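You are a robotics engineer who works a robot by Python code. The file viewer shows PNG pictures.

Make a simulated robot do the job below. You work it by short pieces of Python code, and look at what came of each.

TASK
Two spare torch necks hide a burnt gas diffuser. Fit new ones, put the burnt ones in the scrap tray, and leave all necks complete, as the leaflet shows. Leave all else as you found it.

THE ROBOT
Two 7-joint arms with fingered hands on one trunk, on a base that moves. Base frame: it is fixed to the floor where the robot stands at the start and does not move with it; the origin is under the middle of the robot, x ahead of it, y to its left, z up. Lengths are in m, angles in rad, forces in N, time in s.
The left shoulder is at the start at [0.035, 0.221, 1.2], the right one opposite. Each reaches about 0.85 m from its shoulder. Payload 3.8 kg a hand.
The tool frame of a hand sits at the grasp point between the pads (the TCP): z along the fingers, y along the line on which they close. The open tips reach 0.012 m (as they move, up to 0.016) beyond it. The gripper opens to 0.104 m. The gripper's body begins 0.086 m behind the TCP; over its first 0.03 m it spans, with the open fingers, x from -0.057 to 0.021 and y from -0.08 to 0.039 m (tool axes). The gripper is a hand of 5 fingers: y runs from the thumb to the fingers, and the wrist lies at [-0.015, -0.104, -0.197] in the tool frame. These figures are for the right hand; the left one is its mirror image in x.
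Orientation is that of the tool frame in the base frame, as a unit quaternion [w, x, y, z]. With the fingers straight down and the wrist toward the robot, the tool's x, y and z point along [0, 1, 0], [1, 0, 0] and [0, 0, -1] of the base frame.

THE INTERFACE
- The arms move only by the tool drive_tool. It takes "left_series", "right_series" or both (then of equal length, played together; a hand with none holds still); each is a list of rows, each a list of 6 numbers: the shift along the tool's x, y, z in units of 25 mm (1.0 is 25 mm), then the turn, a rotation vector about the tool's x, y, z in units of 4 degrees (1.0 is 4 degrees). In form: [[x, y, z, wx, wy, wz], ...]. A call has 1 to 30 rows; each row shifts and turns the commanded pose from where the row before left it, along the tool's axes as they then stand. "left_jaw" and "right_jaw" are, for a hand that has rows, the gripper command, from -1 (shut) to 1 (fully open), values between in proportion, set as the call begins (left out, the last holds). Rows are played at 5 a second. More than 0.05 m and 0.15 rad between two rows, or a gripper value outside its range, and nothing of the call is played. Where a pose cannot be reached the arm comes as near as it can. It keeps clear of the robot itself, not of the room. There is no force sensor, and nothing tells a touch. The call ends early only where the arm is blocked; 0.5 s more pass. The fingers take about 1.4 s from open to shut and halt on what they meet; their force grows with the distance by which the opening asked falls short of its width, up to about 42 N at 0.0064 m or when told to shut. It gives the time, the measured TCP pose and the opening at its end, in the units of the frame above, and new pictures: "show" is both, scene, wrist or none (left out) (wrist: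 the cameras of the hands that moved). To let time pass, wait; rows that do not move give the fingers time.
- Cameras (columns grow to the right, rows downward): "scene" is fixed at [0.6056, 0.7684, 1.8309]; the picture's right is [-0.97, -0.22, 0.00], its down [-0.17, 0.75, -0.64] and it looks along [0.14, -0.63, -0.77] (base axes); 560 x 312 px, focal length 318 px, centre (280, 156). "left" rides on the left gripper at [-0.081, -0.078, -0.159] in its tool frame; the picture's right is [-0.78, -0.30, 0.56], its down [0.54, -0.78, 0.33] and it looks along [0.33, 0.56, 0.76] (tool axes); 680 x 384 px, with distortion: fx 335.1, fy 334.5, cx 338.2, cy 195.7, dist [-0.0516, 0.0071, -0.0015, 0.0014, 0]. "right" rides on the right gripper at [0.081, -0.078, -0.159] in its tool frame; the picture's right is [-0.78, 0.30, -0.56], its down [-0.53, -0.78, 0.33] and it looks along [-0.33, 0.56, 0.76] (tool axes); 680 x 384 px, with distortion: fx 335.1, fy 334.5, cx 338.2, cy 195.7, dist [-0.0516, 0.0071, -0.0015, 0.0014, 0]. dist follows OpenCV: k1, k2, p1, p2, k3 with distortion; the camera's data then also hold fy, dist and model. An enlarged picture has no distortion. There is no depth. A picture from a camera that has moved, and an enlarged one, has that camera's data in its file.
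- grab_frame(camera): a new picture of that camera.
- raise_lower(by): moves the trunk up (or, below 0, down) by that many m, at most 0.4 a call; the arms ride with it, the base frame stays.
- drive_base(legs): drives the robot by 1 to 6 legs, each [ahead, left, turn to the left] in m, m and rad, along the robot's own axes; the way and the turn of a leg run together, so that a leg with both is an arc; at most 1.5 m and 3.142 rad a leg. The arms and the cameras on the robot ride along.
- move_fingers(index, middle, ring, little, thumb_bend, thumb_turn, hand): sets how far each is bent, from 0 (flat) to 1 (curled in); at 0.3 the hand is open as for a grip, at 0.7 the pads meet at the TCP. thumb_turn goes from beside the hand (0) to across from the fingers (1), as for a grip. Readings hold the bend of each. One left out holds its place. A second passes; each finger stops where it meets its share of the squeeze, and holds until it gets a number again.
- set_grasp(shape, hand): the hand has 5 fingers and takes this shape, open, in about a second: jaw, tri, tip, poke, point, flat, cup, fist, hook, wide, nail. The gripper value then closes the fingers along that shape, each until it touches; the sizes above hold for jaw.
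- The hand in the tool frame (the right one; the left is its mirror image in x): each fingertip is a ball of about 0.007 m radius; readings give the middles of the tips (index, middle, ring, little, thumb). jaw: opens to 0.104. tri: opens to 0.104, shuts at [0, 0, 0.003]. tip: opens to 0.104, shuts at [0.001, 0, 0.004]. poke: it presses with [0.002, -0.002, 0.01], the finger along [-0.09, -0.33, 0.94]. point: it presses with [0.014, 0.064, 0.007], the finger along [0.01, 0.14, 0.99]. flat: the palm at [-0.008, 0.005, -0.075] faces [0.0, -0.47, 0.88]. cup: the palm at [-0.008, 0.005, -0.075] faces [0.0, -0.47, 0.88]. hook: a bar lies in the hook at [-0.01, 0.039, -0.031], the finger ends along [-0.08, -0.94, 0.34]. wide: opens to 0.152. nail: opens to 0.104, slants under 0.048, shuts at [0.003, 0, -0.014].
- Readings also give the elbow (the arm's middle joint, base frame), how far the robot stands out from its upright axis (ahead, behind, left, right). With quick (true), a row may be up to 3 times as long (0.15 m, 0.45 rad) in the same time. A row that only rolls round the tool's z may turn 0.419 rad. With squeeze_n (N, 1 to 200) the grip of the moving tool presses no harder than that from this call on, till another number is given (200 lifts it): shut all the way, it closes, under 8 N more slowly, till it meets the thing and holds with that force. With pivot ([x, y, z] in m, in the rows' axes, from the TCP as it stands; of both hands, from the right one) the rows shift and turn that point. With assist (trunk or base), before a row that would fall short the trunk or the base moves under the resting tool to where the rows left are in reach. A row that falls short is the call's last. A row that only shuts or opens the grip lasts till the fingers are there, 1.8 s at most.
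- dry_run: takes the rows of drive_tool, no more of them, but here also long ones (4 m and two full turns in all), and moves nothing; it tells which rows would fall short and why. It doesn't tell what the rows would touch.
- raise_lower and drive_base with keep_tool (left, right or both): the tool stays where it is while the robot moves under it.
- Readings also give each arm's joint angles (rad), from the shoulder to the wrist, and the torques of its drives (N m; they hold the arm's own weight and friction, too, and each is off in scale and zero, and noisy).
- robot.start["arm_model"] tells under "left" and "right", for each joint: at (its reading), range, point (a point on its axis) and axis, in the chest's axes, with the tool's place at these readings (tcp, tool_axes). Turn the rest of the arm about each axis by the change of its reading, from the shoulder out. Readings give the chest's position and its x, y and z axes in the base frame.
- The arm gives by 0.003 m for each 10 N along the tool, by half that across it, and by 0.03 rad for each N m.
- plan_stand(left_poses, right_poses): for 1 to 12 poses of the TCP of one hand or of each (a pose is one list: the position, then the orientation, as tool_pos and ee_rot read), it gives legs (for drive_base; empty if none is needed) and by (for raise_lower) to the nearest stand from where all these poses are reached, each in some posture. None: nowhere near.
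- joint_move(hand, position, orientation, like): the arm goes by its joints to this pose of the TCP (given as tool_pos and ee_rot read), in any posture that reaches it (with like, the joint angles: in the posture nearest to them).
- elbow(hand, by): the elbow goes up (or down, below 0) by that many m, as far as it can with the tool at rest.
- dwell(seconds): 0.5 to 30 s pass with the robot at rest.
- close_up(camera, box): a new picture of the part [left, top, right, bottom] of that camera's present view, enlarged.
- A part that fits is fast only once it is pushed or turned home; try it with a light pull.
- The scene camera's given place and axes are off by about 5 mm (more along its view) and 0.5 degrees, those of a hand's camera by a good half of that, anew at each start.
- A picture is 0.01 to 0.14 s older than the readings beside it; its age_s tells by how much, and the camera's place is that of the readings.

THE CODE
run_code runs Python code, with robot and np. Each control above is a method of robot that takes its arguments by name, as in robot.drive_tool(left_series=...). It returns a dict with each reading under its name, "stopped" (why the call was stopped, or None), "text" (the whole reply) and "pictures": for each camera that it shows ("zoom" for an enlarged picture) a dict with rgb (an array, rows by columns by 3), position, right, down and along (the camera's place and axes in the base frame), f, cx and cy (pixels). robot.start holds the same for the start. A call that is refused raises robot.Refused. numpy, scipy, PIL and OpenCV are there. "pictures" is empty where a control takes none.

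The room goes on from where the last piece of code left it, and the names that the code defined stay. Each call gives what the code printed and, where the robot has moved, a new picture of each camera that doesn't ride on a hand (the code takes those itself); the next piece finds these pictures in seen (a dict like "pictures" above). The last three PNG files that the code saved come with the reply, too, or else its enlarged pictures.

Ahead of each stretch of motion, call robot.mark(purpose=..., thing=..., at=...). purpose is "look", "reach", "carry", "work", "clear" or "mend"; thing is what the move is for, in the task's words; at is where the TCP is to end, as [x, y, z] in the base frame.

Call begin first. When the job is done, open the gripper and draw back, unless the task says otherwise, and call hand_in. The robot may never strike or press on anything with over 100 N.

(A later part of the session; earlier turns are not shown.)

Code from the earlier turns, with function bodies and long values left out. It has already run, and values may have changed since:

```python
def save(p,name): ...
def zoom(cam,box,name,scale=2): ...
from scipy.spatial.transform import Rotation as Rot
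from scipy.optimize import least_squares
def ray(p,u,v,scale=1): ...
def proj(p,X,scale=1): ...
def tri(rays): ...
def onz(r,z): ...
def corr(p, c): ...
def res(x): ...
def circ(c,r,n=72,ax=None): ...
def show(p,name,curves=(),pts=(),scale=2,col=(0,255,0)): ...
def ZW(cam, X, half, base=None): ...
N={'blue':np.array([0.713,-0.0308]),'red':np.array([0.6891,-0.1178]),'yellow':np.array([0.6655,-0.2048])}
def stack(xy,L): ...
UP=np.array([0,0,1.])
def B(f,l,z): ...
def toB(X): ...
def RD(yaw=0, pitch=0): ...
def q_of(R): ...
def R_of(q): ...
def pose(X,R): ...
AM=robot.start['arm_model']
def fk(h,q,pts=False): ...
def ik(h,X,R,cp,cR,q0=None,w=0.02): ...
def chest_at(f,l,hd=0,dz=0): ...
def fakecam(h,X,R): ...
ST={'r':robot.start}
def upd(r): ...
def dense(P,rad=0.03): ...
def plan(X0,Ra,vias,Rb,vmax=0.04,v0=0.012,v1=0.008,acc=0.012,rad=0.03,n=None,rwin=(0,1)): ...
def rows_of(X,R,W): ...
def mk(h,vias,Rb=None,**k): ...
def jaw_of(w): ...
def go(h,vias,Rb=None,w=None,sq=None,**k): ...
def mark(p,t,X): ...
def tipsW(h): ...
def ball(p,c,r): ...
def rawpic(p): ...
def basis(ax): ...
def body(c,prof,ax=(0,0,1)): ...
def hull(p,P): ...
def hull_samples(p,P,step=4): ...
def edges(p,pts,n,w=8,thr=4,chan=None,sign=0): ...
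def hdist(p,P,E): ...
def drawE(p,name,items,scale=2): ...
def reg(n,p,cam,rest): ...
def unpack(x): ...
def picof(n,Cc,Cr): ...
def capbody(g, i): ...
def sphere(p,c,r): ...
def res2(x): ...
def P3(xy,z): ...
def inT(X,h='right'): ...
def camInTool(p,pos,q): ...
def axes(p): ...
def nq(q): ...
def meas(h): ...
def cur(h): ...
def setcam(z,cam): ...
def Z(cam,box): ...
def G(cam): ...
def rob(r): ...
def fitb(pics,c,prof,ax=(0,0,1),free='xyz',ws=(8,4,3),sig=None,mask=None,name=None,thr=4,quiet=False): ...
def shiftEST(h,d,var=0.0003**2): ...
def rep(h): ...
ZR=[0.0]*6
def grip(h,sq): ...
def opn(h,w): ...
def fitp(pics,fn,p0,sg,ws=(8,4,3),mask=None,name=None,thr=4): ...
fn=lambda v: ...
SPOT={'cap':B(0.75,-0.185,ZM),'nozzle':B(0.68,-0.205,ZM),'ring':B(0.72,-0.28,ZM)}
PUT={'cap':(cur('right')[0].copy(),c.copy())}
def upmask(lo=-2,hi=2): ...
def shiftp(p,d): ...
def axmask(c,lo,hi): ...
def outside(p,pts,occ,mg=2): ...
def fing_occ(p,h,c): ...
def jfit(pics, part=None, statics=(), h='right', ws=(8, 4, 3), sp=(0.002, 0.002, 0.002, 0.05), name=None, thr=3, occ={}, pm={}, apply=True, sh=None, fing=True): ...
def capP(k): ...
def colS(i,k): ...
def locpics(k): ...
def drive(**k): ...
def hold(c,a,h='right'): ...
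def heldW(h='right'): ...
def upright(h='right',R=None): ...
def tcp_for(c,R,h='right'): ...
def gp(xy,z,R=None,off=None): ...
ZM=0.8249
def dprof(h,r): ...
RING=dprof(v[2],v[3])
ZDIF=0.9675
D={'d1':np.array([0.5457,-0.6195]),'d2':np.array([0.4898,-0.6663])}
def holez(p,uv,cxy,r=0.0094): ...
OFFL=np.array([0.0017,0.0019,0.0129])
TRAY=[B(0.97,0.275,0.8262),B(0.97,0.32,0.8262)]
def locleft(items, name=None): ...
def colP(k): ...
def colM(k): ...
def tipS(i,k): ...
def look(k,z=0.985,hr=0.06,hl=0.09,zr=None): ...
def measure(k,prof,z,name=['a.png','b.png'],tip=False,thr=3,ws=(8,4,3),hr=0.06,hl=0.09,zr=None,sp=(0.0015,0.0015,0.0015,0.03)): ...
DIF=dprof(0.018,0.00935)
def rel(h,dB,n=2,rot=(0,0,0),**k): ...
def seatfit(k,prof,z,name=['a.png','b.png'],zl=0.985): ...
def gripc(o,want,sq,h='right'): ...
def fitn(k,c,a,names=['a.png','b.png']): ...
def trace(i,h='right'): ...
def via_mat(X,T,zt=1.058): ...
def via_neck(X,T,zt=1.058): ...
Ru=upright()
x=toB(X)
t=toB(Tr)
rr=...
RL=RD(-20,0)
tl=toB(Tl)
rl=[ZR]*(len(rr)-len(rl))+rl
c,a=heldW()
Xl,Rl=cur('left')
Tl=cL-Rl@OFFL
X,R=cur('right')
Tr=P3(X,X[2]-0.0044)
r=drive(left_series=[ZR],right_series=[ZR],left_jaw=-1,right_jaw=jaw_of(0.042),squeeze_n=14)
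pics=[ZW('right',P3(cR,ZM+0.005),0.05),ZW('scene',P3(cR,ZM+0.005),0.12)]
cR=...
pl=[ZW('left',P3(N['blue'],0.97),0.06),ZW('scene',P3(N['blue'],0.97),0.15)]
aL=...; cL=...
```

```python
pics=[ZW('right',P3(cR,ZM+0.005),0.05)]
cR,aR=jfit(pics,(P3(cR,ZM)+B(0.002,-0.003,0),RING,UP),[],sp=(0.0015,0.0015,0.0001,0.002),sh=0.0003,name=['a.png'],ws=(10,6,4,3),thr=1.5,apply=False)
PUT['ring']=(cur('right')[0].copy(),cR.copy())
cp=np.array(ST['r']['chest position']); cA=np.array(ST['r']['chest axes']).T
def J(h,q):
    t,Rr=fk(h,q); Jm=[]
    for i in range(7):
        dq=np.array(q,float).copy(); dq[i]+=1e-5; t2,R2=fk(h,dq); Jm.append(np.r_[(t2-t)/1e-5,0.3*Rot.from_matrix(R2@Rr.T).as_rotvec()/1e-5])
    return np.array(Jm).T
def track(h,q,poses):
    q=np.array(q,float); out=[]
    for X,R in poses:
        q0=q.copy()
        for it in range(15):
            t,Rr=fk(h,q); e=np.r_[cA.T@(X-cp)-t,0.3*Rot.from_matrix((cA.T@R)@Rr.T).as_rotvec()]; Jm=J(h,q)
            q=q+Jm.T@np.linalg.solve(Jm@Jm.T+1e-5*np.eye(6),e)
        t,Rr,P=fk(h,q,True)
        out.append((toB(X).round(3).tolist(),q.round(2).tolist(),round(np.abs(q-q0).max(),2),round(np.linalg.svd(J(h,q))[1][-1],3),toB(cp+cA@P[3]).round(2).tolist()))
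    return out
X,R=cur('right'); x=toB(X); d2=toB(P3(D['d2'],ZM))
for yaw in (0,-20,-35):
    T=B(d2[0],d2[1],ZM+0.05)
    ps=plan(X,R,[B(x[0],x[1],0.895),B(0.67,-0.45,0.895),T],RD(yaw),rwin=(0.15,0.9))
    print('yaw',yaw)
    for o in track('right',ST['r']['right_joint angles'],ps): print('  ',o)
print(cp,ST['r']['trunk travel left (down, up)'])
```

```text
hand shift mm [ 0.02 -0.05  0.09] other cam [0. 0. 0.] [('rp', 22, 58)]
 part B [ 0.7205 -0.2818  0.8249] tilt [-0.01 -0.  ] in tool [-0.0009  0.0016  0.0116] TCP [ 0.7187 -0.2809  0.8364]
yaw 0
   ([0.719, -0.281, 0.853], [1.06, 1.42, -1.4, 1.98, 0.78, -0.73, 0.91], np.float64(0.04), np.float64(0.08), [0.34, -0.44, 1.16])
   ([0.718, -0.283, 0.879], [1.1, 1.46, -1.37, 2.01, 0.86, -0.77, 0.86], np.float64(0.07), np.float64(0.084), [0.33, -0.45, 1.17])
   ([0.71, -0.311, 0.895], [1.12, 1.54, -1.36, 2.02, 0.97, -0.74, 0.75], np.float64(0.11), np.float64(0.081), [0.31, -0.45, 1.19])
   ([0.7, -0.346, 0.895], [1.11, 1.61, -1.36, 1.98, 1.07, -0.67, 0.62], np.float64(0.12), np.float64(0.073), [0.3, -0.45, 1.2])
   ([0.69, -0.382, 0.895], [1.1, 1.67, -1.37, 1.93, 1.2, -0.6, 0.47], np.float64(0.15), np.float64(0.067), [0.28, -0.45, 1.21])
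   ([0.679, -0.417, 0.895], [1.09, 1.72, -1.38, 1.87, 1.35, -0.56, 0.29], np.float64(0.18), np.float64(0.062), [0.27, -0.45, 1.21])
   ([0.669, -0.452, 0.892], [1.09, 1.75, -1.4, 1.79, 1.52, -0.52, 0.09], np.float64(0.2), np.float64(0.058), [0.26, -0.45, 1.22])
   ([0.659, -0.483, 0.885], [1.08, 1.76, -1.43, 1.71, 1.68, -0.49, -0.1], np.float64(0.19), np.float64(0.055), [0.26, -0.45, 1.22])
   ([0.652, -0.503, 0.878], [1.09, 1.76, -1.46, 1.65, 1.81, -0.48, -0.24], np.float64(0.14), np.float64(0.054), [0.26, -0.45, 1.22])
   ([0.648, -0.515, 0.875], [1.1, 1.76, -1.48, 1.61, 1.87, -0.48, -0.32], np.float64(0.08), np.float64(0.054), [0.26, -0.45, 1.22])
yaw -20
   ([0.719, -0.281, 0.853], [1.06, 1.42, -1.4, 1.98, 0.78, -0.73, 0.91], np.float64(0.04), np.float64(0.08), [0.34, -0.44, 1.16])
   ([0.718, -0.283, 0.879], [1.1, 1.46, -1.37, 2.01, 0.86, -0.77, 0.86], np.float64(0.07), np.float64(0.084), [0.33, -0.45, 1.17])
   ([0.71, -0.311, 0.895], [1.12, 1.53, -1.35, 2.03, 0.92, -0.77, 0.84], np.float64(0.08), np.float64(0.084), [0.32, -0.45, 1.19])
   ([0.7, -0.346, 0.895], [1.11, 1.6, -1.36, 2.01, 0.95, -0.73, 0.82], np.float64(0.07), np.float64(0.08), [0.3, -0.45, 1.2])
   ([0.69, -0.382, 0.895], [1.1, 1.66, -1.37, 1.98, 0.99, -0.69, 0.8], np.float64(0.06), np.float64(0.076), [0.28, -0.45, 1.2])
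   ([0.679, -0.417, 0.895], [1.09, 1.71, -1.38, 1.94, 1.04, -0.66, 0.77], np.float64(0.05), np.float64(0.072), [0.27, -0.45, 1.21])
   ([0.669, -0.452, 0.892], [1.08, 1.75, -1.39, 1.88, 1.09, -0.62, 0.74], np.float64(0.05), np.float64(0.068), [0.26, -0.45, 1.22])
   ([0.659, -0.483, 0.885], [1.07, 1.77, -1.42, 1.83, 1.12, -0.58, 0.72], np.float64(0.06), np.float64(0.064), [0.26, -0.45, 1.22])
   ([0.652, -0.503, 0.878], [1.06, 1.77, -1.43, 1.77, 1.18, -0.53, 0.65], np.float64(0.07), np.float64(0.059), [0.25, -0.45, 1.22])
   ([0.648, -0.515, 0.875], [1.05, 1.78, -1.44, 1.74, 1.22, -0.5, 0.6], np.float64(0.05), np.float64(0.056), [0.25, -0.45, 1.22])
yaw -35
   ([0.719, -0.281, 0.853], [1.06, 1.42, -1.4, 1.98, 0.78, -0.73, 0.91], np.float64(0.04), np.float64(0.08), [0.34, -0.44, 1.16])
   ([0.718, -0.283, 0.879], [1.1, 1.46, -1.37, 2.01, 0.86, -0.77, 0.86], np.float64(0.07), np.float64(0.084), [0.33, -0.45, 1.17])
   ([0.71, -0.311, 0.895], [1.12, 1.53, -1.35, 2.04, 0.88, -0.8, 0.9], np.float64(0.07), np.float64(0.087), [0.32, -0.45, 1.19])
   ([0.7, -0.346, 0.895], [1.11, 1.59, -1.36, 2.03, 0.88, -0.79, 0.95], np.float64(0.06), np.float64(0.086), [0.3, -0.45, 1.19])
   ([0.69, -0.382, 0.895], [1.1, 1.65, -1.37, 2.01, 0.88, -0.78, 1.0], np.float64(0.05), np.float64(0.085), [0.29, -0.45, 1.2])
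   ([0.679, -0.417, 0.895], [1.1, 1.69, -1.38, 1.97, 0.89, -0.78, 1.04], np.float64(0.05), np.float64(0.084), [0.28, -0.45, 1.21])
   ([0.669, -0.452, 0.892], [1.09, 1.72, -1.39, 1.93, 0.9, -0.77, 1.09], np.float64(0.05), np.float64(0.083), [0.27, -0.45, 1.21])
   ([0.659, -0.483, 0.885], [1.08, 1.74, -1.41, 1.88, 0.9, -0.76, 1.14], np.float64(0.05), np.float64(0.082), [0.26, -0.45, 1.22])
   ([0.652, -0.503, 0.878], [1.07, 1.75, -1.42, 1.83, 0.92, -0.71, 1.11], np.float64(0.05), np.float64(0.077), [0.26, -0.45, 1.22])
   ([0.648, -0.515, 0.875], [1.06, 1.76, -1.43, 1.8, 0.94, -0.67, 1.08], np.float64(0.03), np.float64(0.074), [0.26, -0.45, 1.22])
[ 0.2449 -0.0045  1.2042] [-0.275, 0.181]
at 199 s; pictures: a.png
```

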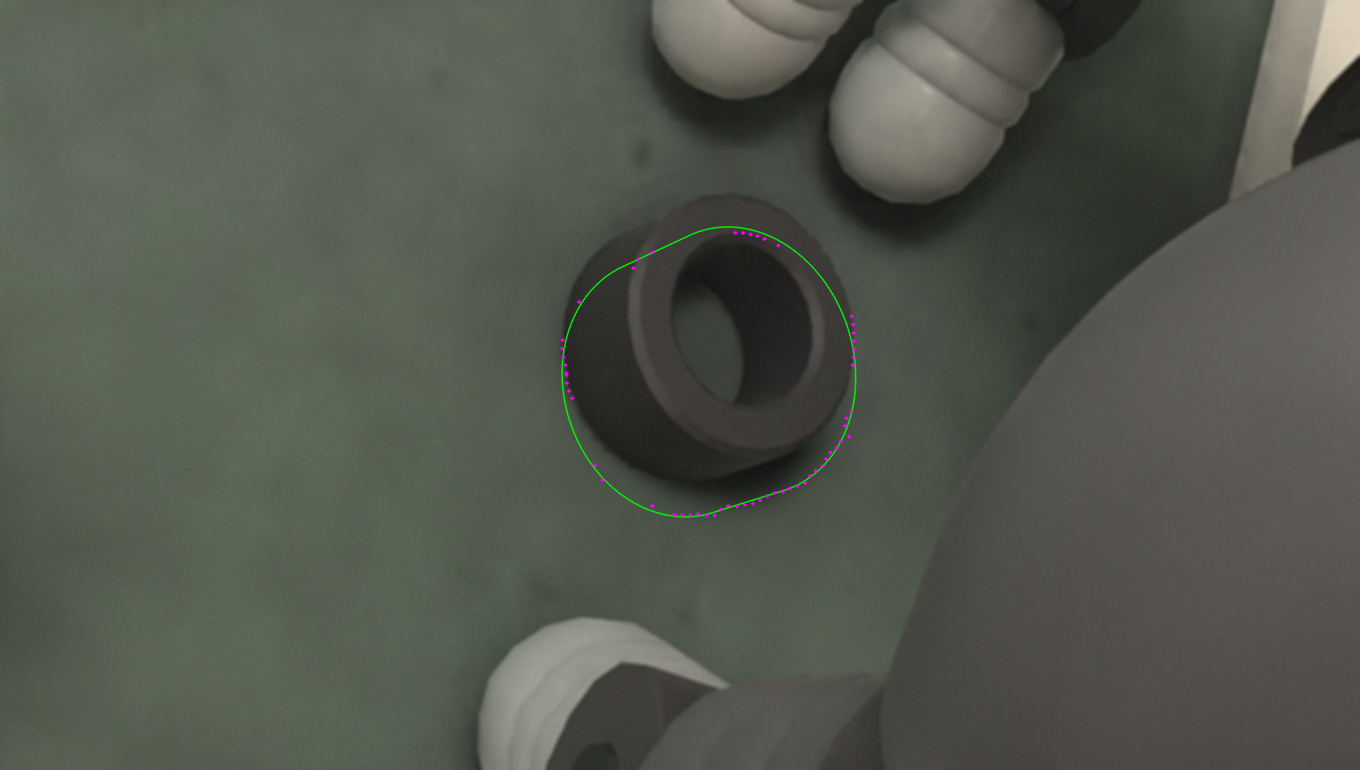

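```python
pics=[ZW('right',P3(cR,ZM+0.005),0.05)]
cR,aR=jfit(pics,(P3(cR,ZM)+B(0.0025,0.001,0),RING,UP),[],sp=(0.0015,0.0015,0.0001,0.002),sh=0.0003,name=['a.png'],ws=(8,5,4,3),thr=1.5,apply=False)
PUT['ring']=(cur('right')[0].copy(),cR.copy())
Xl,Rl=cur('left'); Tl=Xl+[0,0,0.056]
X,R=cur('right'); Tr=X+[0,0,0.056]
mark('carry','burnt diffuser',Tl)
rl=mk('left',[Tl],Rl,vmax=0.012,v0=0.003,v1=0.01,acc=0.002); rr=mk('right',[Tr],R,n=len(rl),v0=0.004,v1=0.01,acc=0.002,vmax=0.012)
r=drive(left_series=rl,right_series=rr)
print(np.array(r['left_fingertips'])[[0,1,4]].tolist())
cL,aL=heldW('left')
pl=[ZW('left',P3(N['blue'],1.0),0.08),ZW('scene',P3(N['blue'],0.99),0.15)]
cL,aL=jfit(pl,(cL,DIF,aL),[colS(0,'blue')],h='left',sh=0.001,sp=(0.001,0.001,0.001,0.03),name=['b.png','c.png'],ws=(10,6,4,3)); hold(cL,aL,'left')
```

```text
hand shift mm [ 0.01 -0.   -0.02] other cam [0. 0. 0.] [('rp', 101, 111)]
 part B [ 0.7228 -0.2807  0.8249] tilt [-0. -0.] in tool [0.0002 0.0039 0.0116] TCP [ 0.7187 -0.2809  0.8364]
left t 201.0 B [0.6969 0.16   1.0361] innov mm [ 0.3  1.  -0.7] rot [ 0.12  0.34 20.39] w 0.0099 q [-0.656, 2.358, 0.805, 2.19, 1.36, -0.784, 1.105]
right t 201.0 B [ 0.7186 -0.2804  0.8912] innov mm [-0.1  1.1 -2.5] rot [-0.98  0.32 -0.05] w 0.043 q [1.114, 1.463, -1.337, 2.033, 0.888, -0.803, 0.84]
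[[-0.0099, 0.0105, 0.0044], [0.009, 0.0099, 0.0039], [-0.0001, -0.0146, 0.003]]
 hand shift mm [ 0.04  0.49 -0.53] other cam [0. 0. 0.] [('lp', 33, 47), ('sp', 11, 16), ('ls', 48, 49)]
 part B [0.6976 0.16   1.0232] tilt [ 1.09 -1.22] in tool [-0.0003  0.0008  0.0124] TCP [0.697  0.1605 1.0356]
at 201 s; pictures: scene, a.png, b.png, c.png
```

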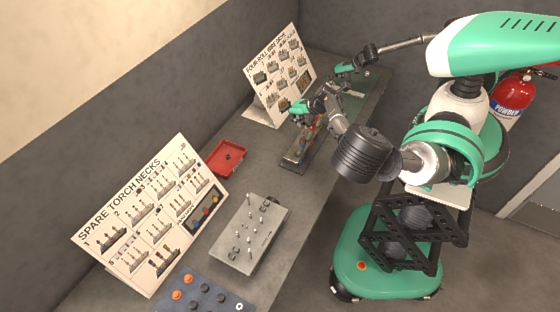

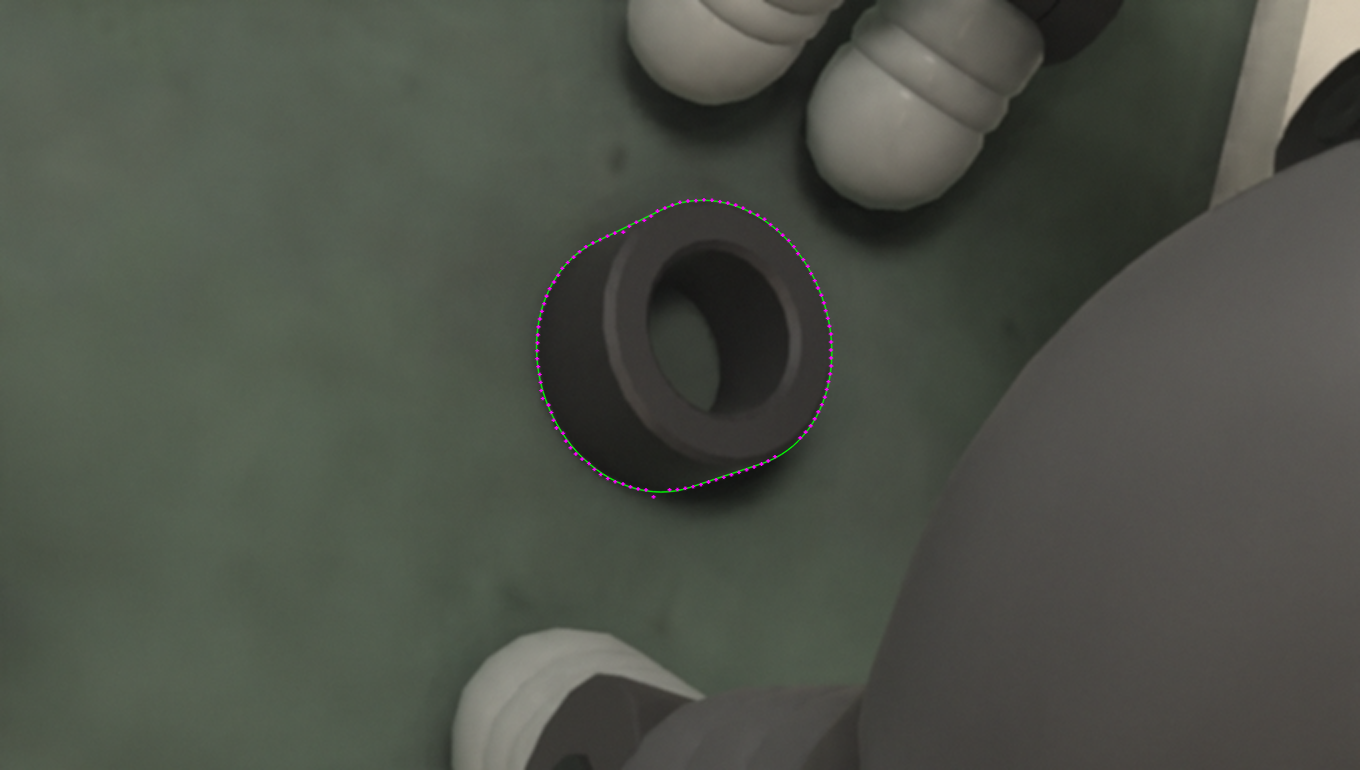

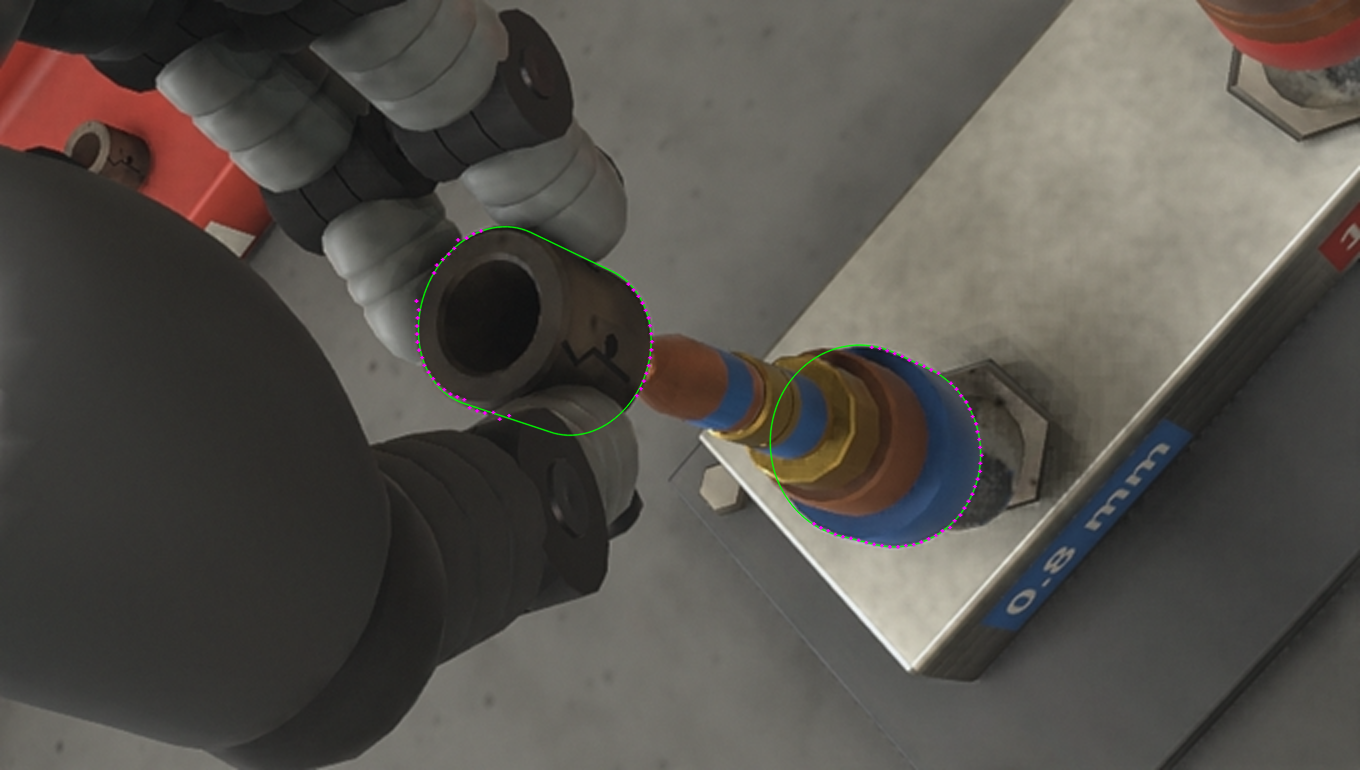

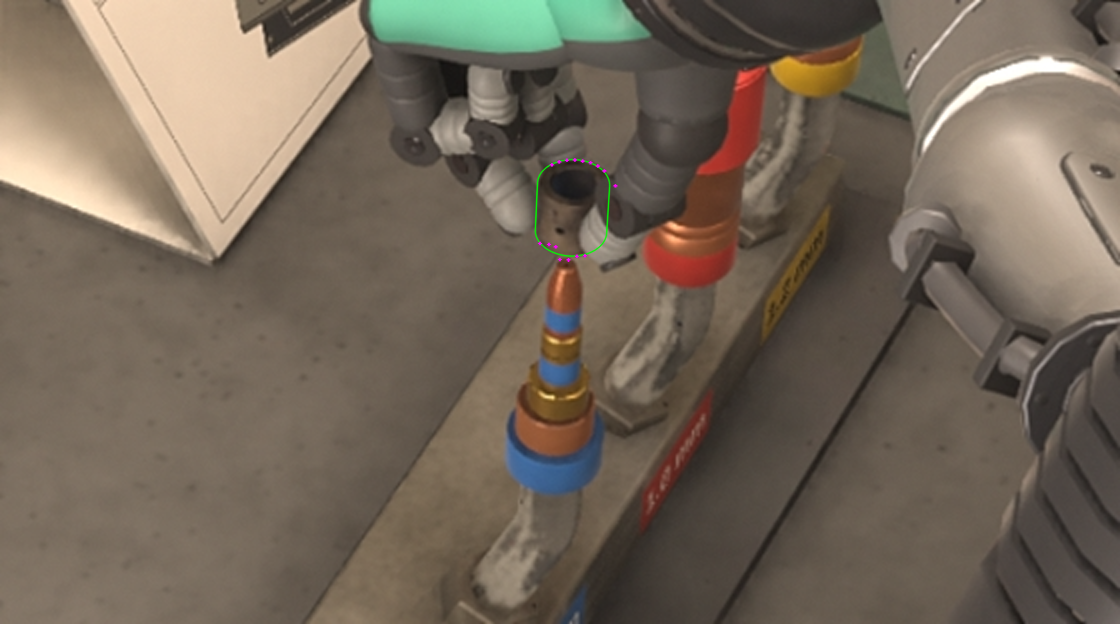

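```python
Xl,Rl=cur('left'); RL=RD(-10,0); Tl=TRAY[1]+np.array([0,0,0.0155]); tl=toB(Tl)
rl=mk('left',[B(0.73,0.18,1.05),B(0.85,0.25,1.01),B(tl[0],tl[1],0.95),Tl],RL,v0=0.008,v1=0.004,acc=0.01,rad=0.04)
X,R=cur('right'); RR=RD(-28,0); Tr=gp(D['d2'],0.893,RR,off=(-0.0005,0,0))
rr=mk('right',[Tr],RR,v0=0.006,v1=0.005,acc=0.005,n=len(rl))
print(len(rl)); print(robot.dry_run(right_series=rr,left_series=rl)['text'][:60])
mark('carry','burnt diffuser',Tl)
r=drive(left_series=rl,right_series=rr)
cL,aL=heldW('left')
pl=[ZW('left',cL+[0,0,0.009],0.09),ZW('scene',cL+[0,0,0.009],0.15)]
cL,aL=jfit(pl,(cL,DIF,aL),[],h='left',sh=0.0015,sp=(0.0005,0.0005,0.0005,0.02),name=['b.png','c.png'],ws=(10,6,4,3),apply=False)
pics=[ZW('right',P3(D['d2'],ZM+0.009),0.07),ZW('scene',P3(D['d2'],ZM+0.009),0.12)]
c,a=jfit(pics,(P3(D['d2'],ZM),DIF,UP),[],sp=(0.002,0.002,0.0001,0.001),sh=0.001,name=['a.png',None],ws=(16,8,4,3),apply=True)
```

```text
14
left hand would fall short: row 9, 10, 11, 12, 13, 14 (row 9
!! large deviation left [-0.0479 -0.0112  0.1299]
left t 203.7 B [0.9267 0.2966 0.9716] innov mm [-43.3 -23.4 129.9] rot [-0.27 -0.24 13.32] w 0.0104 q [-1.161, 2.548, 0.874, 1.14, 1.902, -0.602, 0.232]
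!! large deviation right [ 0.0341  0.0563 -0.001 ]
right t 203.7 B [ 0.6662 -0.4508  0.892 ] innov mm [18.1 63.3 -1. ] rot [-0.67  0.06 20.18] w 0.043 q [1.114, 1.756, -1.415, 1.918, 1.002, -0.66, 0.871]
 hand shift mm [ 0.43 -0.32 -0.92] other cam [0. 0. 0.] [('lp', 32, 38), ('sp', 14, 16)]
 part B [0.9272 0.2961 0.9591] tilt [ 0.79 -0.37] in tool [-0.0003  0.0006  0.0125] TCP [0.9267 0.2966 0.9716]
 hand shift mm [-0.41  0.08 -0.13] other cam [0. 0. 0.] [('rp', 4, 7), ('sp', 21, 21)]
 part B [ 0.6469 -0.513   0.8249] tilt [-0.  0.] in tool [-0.0652  0.003   0.0669] TCP [ 0.6658 -0.4508  0.8919]
at 204 s; pictures: scene, b.png, c.png, a.png
```

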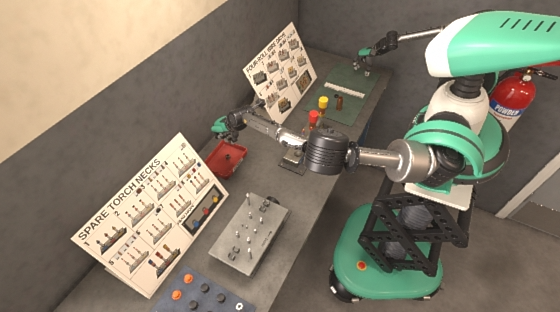

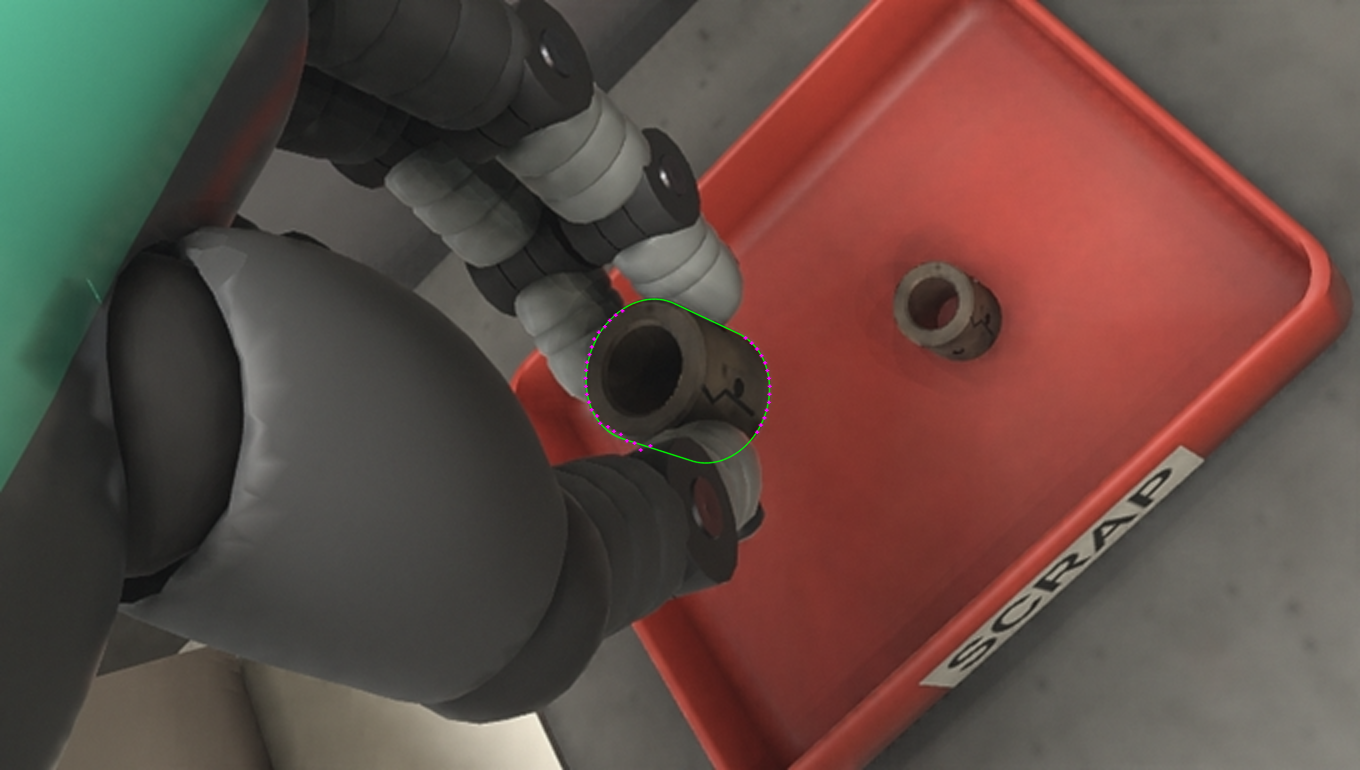

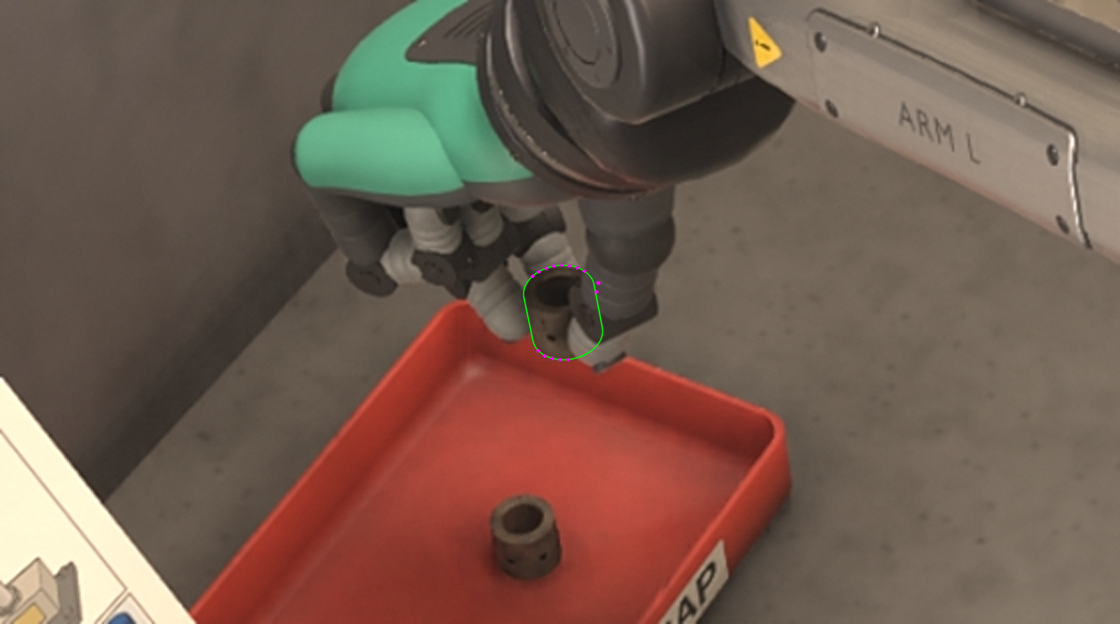

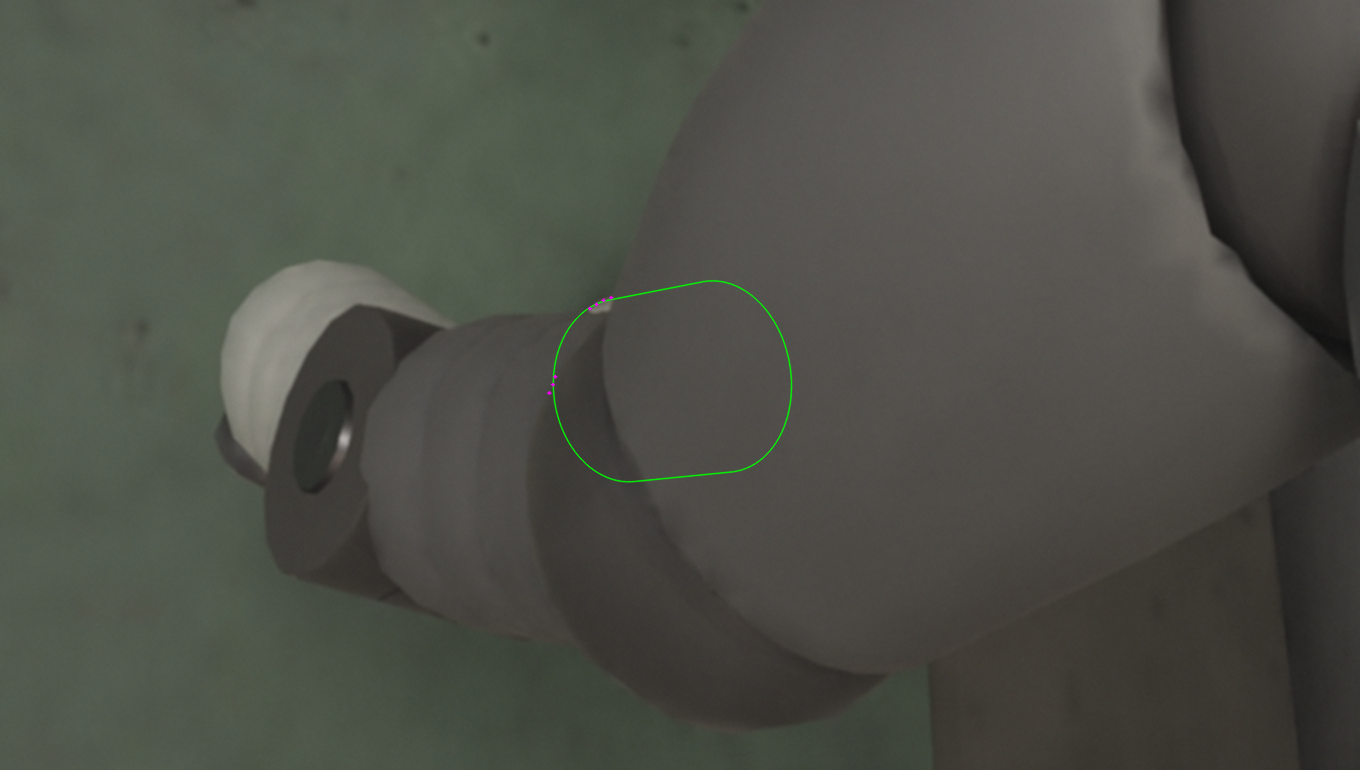

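```python
print(r['text'][:1500])
Xl,Rl=cur('left')
for RL,tt in [(RD(-10,0),TRAY[1]),(RD(-13,8),B(0.955,0.32,0.8262)),(RD(0,0),B(0.955,0.32,0.8262))]:
    Tl=tt+np.array([0,0,0.0155]); tl=toB(Tl)
    rl=mk('left',[B(tl[0],tl[1],0.92),Tl],RL,v0=0.008,v1=0.004,acc=0.01,rad=0.04)
    print(robot.dry_run(left_series=rl)['text'][:700]); print()
```

```text
time: 203.7
left_tool_pos: [0.9719, 0.0411, 0.9716]
left_ee_rot: [0.003, 0.86, 0.51, 0.0]
left_width: 0.0104
left_shape: tri
left_bend: [0.67, 0.68, 1.0, 1.0, 0.64, 1.0]
left_fingertips: [[-0.0074, 0.011, 0.0044], [0.009, 0.0099, 0.0039], [0.0252, -0.0046, -0.0648], [0.0376, -0.0055, -0.0705], [-0.0001, -0.0146, 0.003]]
left_joint angles: [-1.161, 2.548, 0.874, 1.14, 1.902, -0.602, 0.232]
left_joint torques: [17.82, 2.12, 5.69, -4.05, -0.27, 0.66, -0.05]
left_elbow: [0.6156, 0.273, 1.261]
left hand out of reach, approached as far as the arm can: row 9 (row 9: joint 1, 2 at its end (1 is at the shoulder); short by 0.022 m and 0.0 rad)
right_tool_pos: [0.5235, -0.6107, 0.8922]
right_ee_rot: [0.005, 0.889, 0.458, 0.004]
right_width: 0.043
right_shape: tri
right_bend: [0.54, 0.54, 0.95, 0.96, 0.53, 1.0]
right_fingertips: [[0.0089, 0.0277, 0.0032], [-0.0083, 0.0271, 0.0042], [-0.025, -0.0072, -0.0566], [-0.0356, -0.0075, -0.0616], [0.0002, -0.03, 0.0026]]
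right_joint angles: [1.114, 1.756, -1.415, 1.918, 1.002, -0.66, 0.871]
right_joint torques: [6.99, 4.85, 10.59, -0.2, -0.24, 0.54, -0.13]
right_elbow: [0.128, -0.5034, 1.2154]
left joints allow a turn about the tool's z of: [0.0, -0.175]
right joints allow a turn about the tool's z of: [2.618, -0.175]
trunk travel left (down, up): [-0.275, 0.181]
robot x, y, heading: [0.2486, -0.0064, -0.269]
stands out: [0.739, 0.392, 0.442, 0.578]
chest position: [0.2439, -0.0048, 1.2023]
chest axes: [[0.9611, -0.2612, -0.0897], [0.2623, 0.965,
left hand would fall short: row 1, 2, 3, 4, 5, 6, 7 (row 1: joint 1, 2 at its end (1 is at the shoulder); short by 0.011 m and 0.0 rad; another posture of the arm reaches the last pose; with assist the robot looks for a place from which the rows are in reach)
left fingertips at the last pose, as now bent (base frame): [[1.026, 0.043, 0.837], [1.032, 0.059, 0.837], [1.026, 0.079, 0.906], [1.03, 0.091, 0.911], [1.007, 0.061, 0.838]]

left hand would fall short: row 1, 2, 3, 4, 5, 6 (row 1: joint 1, 2 at its end (1 is at the shoulder); short by 0.008 m and 0.0 rad; another posture of the arm reaches the last pose; with assist the robot looks for a place from which the rows are in reach)
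left fingertips at the last pose, as now bent (base frame): [[1.011, 0.046, 0.838], [1.018, 0.062, 0.838], [1.004, 0.087, 0.905], [1.009, 0.099, 0.909], [0.993, 0.065, 0.836]]

left hand would fall short: row 1, 2, 3, 4, 5, 6, 7 (row 1: joint 1, 2 at its end (1 is at the shoulder); short by 0.009 m and 0.017 rad; another posture of the arm reaches the last pose; with assist the robot looks for a place from which the rows are in reach)
left fingertips at the last pose, as now bent (base frame): [[1.013, 0.048, 0.837], [1.017, 0.065, 0.837], [1.007, 0.084, 0.906], [1.009, 0.096, 0.911], [0.991, 0.063, 0.838]]
at 204 s; pictures: scene
```

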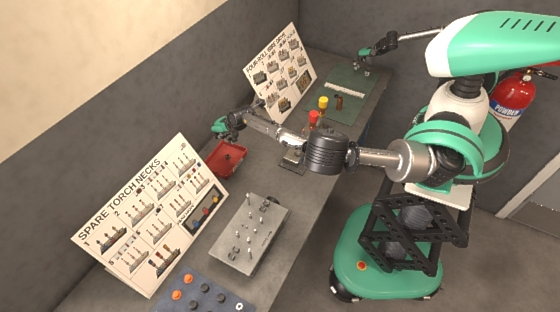

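```python
cp=np.array(ST['r']['chest position']); cA=np.array(ST['r']['chest axes']).T
qL=np.array(ST['r']['left_joint angles']); rg=np.array(AM['left']['range']); print(rg.T)
def ikb(h,X,R,q0,cp_,marg=0.03):
    rg=np.array(AM[h]['range'])
    def f(q):
        t,Rr=fk(h,q); return np.r_[(cp_+cA@t-X)*10,Rot.from_matrix((cA@Rr)@R.T).as_rotvec(),0.003*(q-q0)]
    s=least_squares(f,np.clip(q0,rg[:,0]+marg+1e-3,rg[:,1]-marg-1e-3),bounds=(rg[:,0]+marg,rg[:,1]-marg))
    t,Rr,P=fk(h,s.x,True)
    return s.x.round(2),round(np.linalg.norm(cp_+cA@t-X),4),round(np.linalg.norm(f(s.x)[3:6]),3),toB(cp_+cA@P[3]).round(2)
for dz in (0,-0.05,-0.1,-0.15):
    for (f_,l_) in ((0.955,0.32),(0.955,0.235)):
        for yaw,pit in ((-13,0),(-13,15),(-13,-15),(20,0),(-45,0)):
            o=ikb('left',B(f_,l_,0.842),RD(yaw,pit),qL,cp+[0,0,dz])
            print(dz,f_,l_,yaw,pit,*o)
# self-motion at the present pose
Xl,Rl=cur('left')
for sgn in (1,-1):
    q=qL.copy()
    for i in range(12):
        for j in range(10):
            Jm=J('left',q); n_=np.linalg.svd(Jm)[2][-1]
            if i==0 and j==0: n0=n_*sgn
            n_=n_*np.sign(n_@n0); n0=n_; q=q+0.03*n_
        t,Rr,P=fk('left',q,True); print(sgn,q.round(2),toB(cp+cA@P[3]).round(2))
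```

```text
[[-1.1519 -0.4014 -2.5656  0.0349 -2.8623 -2.0071 -3.002 ]
 [ 2.9671  2.5656  2.5656  2.5133  2.8623  2.0071  3.002 ]]
0 0.955 0.32 -13 0 [-1.12  2.54  0.44  1.36  2.83  0.11 -0.55] 0.0661 0.257 [0.52 0.44 1.26]
0 0.955 0.32 -13 15 [-1.12  2.54  0.43  1.4   2.83  0.21 -0.56] 0.0646 0.061 [0.52 0.44 1.26]
0 0.955 0.32 -13 -15 [-1.12  2.54  0.49  1.35  1.16 -0.13  1.12] 0.07 0.423 [0.52 0.44 1.26]
0 0.955 0.32 20 0 [-1.12  2.54  0.5   1.41  0.7  -0.31  2.03] 0.0675 0.302 [0.52 0.44 1.26]
0 0.955 0.32 -45 0 [-1.12  2.54  0.45  1.33  1.15  0.08  0.69] 0.0686 0.362 [0.52 0.44 1.26]
0 0.955 0.235 -13 0 [-1.12  2.54  0.56  1.48  0.26 -0.19  2.02] 0.0875 0.271 [0.52 0.43 1.26]
0 0.955 0.235 -13 15 [-1.12  2.54  0.52  1.5   2.83  0.24 -0.58] 0.086 0.12 [0.52 0.44 1.26]
0 0.955 0.235 -13 -15 [-1.12  2.54  0.59  1.46  0.81 -0.17  1.5 ] 0.0901 0.465 [0.52 0.43 1.26]
0 0.955 0.235 20 0 [-1.12  2.54  0.59  1.51  0.63 -0.34  2.11] 0.089 0.392 [0.52 0.43 1.26]
0 0.955 0.235 -45 0 [-1.12  2.54  0.55  1.45  2.24  0.06 -0.4 ] 0.0884 0.352 [0.52 0.43 1.26]
-0.05 0.955 0.32 -13 0 [-1.12  2.54  0.55  1.3   1.19 -0.12  1.06] 0.0371 0.227 [0.52 0.44 1.21]
-0.05 0.955 0.32 -13 15 [-1.12  2.54  0.48  1.34  2.83  0.15 -0.57] 0.0325 0.083 [0.52 0.44 1.21]
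-0.05 0.955 0.32 -13 -15 [-1.12  2.54  0.59  1.27  1.74 -0.23  0.51] 0.044 0.397 [0.52 0.43 1.21]
-0.05 0.955 0.32 20 0 [-1.12  2.54  0.59  1.35  0.99 -0.37  1.7 ] 0.0392 0.279 [0.52 0.43 1.21]
-0.05 0.955 0.32 -45 0 [-1.12  2.54  0.54  1.25  2.83 -0.14 -1.01] 0.0416 0.336 [0.52 0.44 1.21]
-0.05 0.955 0.235 -13 0 [-1.12  2.54  0.64  1.43  0.69 -0.19  1.58] 0.0578 0.281 [0.52 0.43 1.21]
-0.05 0.955 0.235 -13 15 [-1.12  2.54  0.58  1.45  2.83  0.21 -0.59] 0.0545 0.162 [0.52 0.43 1.21]
-0.05 0.955 0.235 -13 -15 [-1.12  2.54  0.67  1.4   1.27 -0.22  1.02] 0.0625 0.461 [0.52 0.43 1.22]
-0.05 0.955 0.235 20 0 [-1.12  2.54  0.67  1.47  0.82 -0.39  1.89] 0.0604 0.385 [0.52 0.43 1.22]
-0.05 0.955 0.235 -45 0 [-1.12  2.54  0.62  1.39  2.77 -0.03 -0.92] 0.0594 0.351 [0.52 0.43 1.21]
-0.1 0.955 0.32 -13 0 [-1.12  2.54  0.67  1.21  1.87 -0.28  0.34] 0.017 0.174 [0.52 0.43 1.17]
-0.1 0.955 0.32 -13 15 [-1.12  2.54  0.6   1.25  1.28 -0.1   0.94] 0.0067 0.041 [0.52 0.43 1.16]
-0.1 0.955 0.32 -13 -15 [-1.12  2.54  0.71  1.18  1.95 -0.41  0.26] 0.0271 0.347 [0.52 0.43 1.17]
-0.1 0.955 0.32 20 0 [-1.12  2.54  0.72  1.29  1.24 -0.52  1.38] 0.0201 0.222 [0.52 0.43 1.17]
-0.1 0.955 0.32 -45 0 [-1.12  2.54  0.62  1.14  2.83 -0.33 -1.02] 0.0232 0.277 [0.52 0.43 1.16]
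-0.1 0.955 0.235 -13 0 [-1.12  2.54  0.75  1.37  1.23 -0.25  1.01] 0.0339 0.264 [0.52 0.43 1.17]
-0.1 0.955 0.235 -13 15 [-1.12  2.54  0.7   1.42  0.48 -0.22  1.73] 0.0277 0.118 [0.52 0.43 1.17]
-0.1 0.955 0.235 -13 -15 [-1.12  2.54  0.78  1.34  1.58 -0.34  0.67] 0.0417 0.435 [0.52 0.43 1.17]
-0.1 0.955 0.235 20 0 [-1.12  2.54  0.79  1.43  1.02 -0.49  1.65] 0.0381 0.355 [0.52 0.43 1.17]
-0.1 0.955 0.235 -45 0 [-1.12  2.54  0.72  1.31  2.5  -0.17 -0.67] 0.0367 0.326 [0.52 0.43 1.17]
-0.15 0.955 0.32 -13 0 [-1.12  2.54  0.81  1.11  1.98 -0.5   0.16] 0.0076 0.109 [0.52 0.43 1.12]
-0.15 0.955 0.32 -13 15 [-1.12  2.47  0.8   1.21  1.76 -0.3   0.35] 0.0 0.0 [0.51 0.45 1.11]
-0.15 0.955 0.32 -13 -15 [-1.12  2.54  0.85  1.09  1.98 -0.61  0.16] 0.0185 0.299 [0.52 0.43 1.12]
-0.15 0.955 0.32 20 0 [-1.12  2.54  0.88  1.23  1.37 -0.7   1.17] 0.0106 0.158 [0.52 0.43 1.12]
-0.15 0.955 0.32 -45 0 [-1.12  2.54  0.74  1.02  2.71 -0.54 -0.92] 0.014 0.218 [0.52 0.43 1.12]
-0.15 0.955 0.235 -13 0 [-1.12  2.54  0.88  1.3   1.54 -0.4   0.65] 0.0191 0.221 [0.52 0.43 1.12]
-0.15 0.955 0.235 -13 15 [-1.12  2.54  0.84  1.35  1.12 -0.31  1.05] 0.0087 0.073 [0.52 0.43 1.12]
-0.15 0.955 0.235 -13 -15 [-1.12  2.54  0.91  1.27  1.72 -0.5   0.49] 0.0291 0.399 [0.52 0.43 1.12]
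-0.15 0.955 0.235 20 0 [-1.12  2.54  0.92  1.39  1.16 -0.64  1.44] 0.0243 0.309 [0.52 0.43 1.12]
-0.15 0.955 0.235 -45 0 [-1.12  2.54  0.84  1.22  2.4  -0.36 -0.6 ] 0.0226 0.282 [0.52 0.43 1.12]
1 [-1.26  2.49  1.07  1.14  1.73 -0.69  0.27] [0.52 0.44 1.24]
1 [-1.37  2.45  1.28  1.14  1.57 -0.77  0.28] [0.52 0.44 1.22]
1 [-1.49  2.44  1.5   1.14  1.43 -0.86  0.27] [0.52 0.45 1.19]
1 [-1.62  2.44  1.72  1.14  1.3  -0.94  0.25] [0.52 0.45 1.17]
1 [-1.74  2.46  1.94  1.14  1.17 -1.03  0.22] [0.51 0.44 1.15]
1 [-1.86  2.51  2.16  1.14  1.04 -1.11  0.17] [0.51 0.43 1.12]
1 [-1.96  2.58  2.37  1.14  0.9  -1.19  0.11] [0.51 0.42 1.1 ]
1 [-2.04  2.67  2.58  1.14  0.75 -1.26  0.04] [0.51 0.4  1.08]
1 [-2.1   2.77  2.78  1.14  0.59 -1.33 -0.05] [0.52 0.38 1.06]
1 [-2.14  2.89  2.96  1.14  0.43 -1.38 -0.15] [0.52 0.35 1.05]
1 [-2.15  3.01  3.15  1.14  0.26 -1.42 -0.25] [0.52 0.32 1.04]
1 [-2.14  3.14  3.33  1.14  0.09 -1.44 -0.36] [0.52 0.29 1.04]
-1 [-1.08  2.61  0.7   1.14  2.1  -0.53  0.17] [0.53 0.41 1.28]
-1 [-1.02  2.68  0.54  1.14  2.31 -0.46  0.07] [0.53 0.4  1.29]
-1 [-0.99  2.75  0.42  1.14  2.54 -0.42 -0.05] [0.53 0.38 1.31]
-1 [-0.96  2.82  0.31  1.14  2.77 -0.39 -0.18] [0.53 0.37 1.31]
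-1 [-0.94  2.88  0.21  1.14  3.   -0.37 -0.33] [0.53 0.35 1.32]
-1 [-0.93  2.94  0.12  1.14  3.23 -0.37 -0.48] [0.54 0.34 1.32]
-1 [-0.93  3.    0.03  1.14  3.47 -0.38 -0.63] [0.54 0.32 1.33]
-1 [-0.93  3.07 -0.07  1.14  3.7  -0.41 -0.78] [0.54 0.31 1.33]
-1 [-0.94  3.14 -0.18  1.14  3.93 -0.45 -0.91] [0.54 0.29 1.33]
-1 [-0.96  3.23 -0.3   1.14  4.16 -0.51 -1.01] [0.54 0.27 1.32]
-1 [-0.99  3.32 -0.45  1.14  4.38 -0.59 -1.09] [0.54 0.24 1.31]
-1 [-1.05  3.41 -0.62  1.14  4.57 -0.68 -1.13] [0.55 0.22 1.3 ]
at 204 s; pictures: none, as the robot has not moved
```

```python
p=Z('scene',[300,110,520,312])
show(p,'a.png',curves=[np.array([B(0.53,l,0.8229) for l in np.linspace(-0.6,0.8,15)]),np.array([B(0.53,l,0.0) for l in np.linspace(-0.6,0.8,15)]),np.array([B(0.24,0.06,z) for z in np.linspace(0,1.2,15)])],pts=[B(0.24,0.06,0.4),B(0.24,0.06,0.8)])
p=G('left')
def ray2z(p,uv,z):
    from scipy.optimize import least_squares
    s=least_squares(lambda x: proj(p,np.array([x[0],x[1],z]))[0]-uv,p['position'][:2]+p['along'][:2]*(z-p['position'][2])/p['along'][2]); return toB(np.array([s.x[0],s.x[1],z]))
pz=ZW('left',B(0.96,0.29,0.84),0.2)
show(pz,'b.png',curves=[np.array([B(f,l,0.8262) for f,l in [(0.94,0.25),(0.94,0.34),(1.0,0.34),(1.0,0.25),(0.94,0.25)]])],pts=[TRAY[0],TRAY[1],B(0.955,0.32,0.8262)])
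for dz in (-0.15,-0.17,-0.19):
    for pit in (0,6,12):
        print(dz,pit,*ikb('left',B(0.96,0.32,0.842),RD(-13,pit),qL,cp+[0,0,dz]))
```

```text
-0.15 0 [-1.12  2.54  0.8   1.11  1.98 -0.47  0.17] 0.0093 0.13 [0.52 0.43 1.12]
-0.15 6 [-1.12  2.54  0.79  1.11  1.98 -0.42  0.17] 0.0046 0.061 [0.52 0.43 1.12]
-0.15 12 [-1.12  2.53  0.77  1.13  1.98 -0.35  0.17] 0.0 0.0 [0.52 0.43 1.12]
-0.17 0 [-1.12  2.54  0.87  1.07  1.98 -0.55  0.14] 0.0072 0.111 [0.52 0.43 1.1 ]
-0.17 6 [-1.12  2.54  0.85  1.08  1.99 -0.51  0.13] 0.0026 0.038 [0.52 0.43 1.1 ]
-0.17 12 [-1.12  2.5   0.85  1.14  1.91 -0.42  0.2 ] 0.0 0.0 [0.51 0.44 1.1 ]
-0.19 0 [-1.12  2.54  0.93  1.04  1.97 -0.63  0.12] 0.0058 0.096 [0.52 0.43 1.08]
-0.19 6 [-1.12  2.54  0.91  1.04  1.99 -0.59  0.1 ] 0.0013 0.02 [0.52 0.43 1.08]
-0.19 12 [-1.11  2.48  0.91  1.14  1.87 -0.48  0.2 ] 0.0 0.0 [0.51 0.44 1.08]
at 204 s; pictures: a.png, b.png
```

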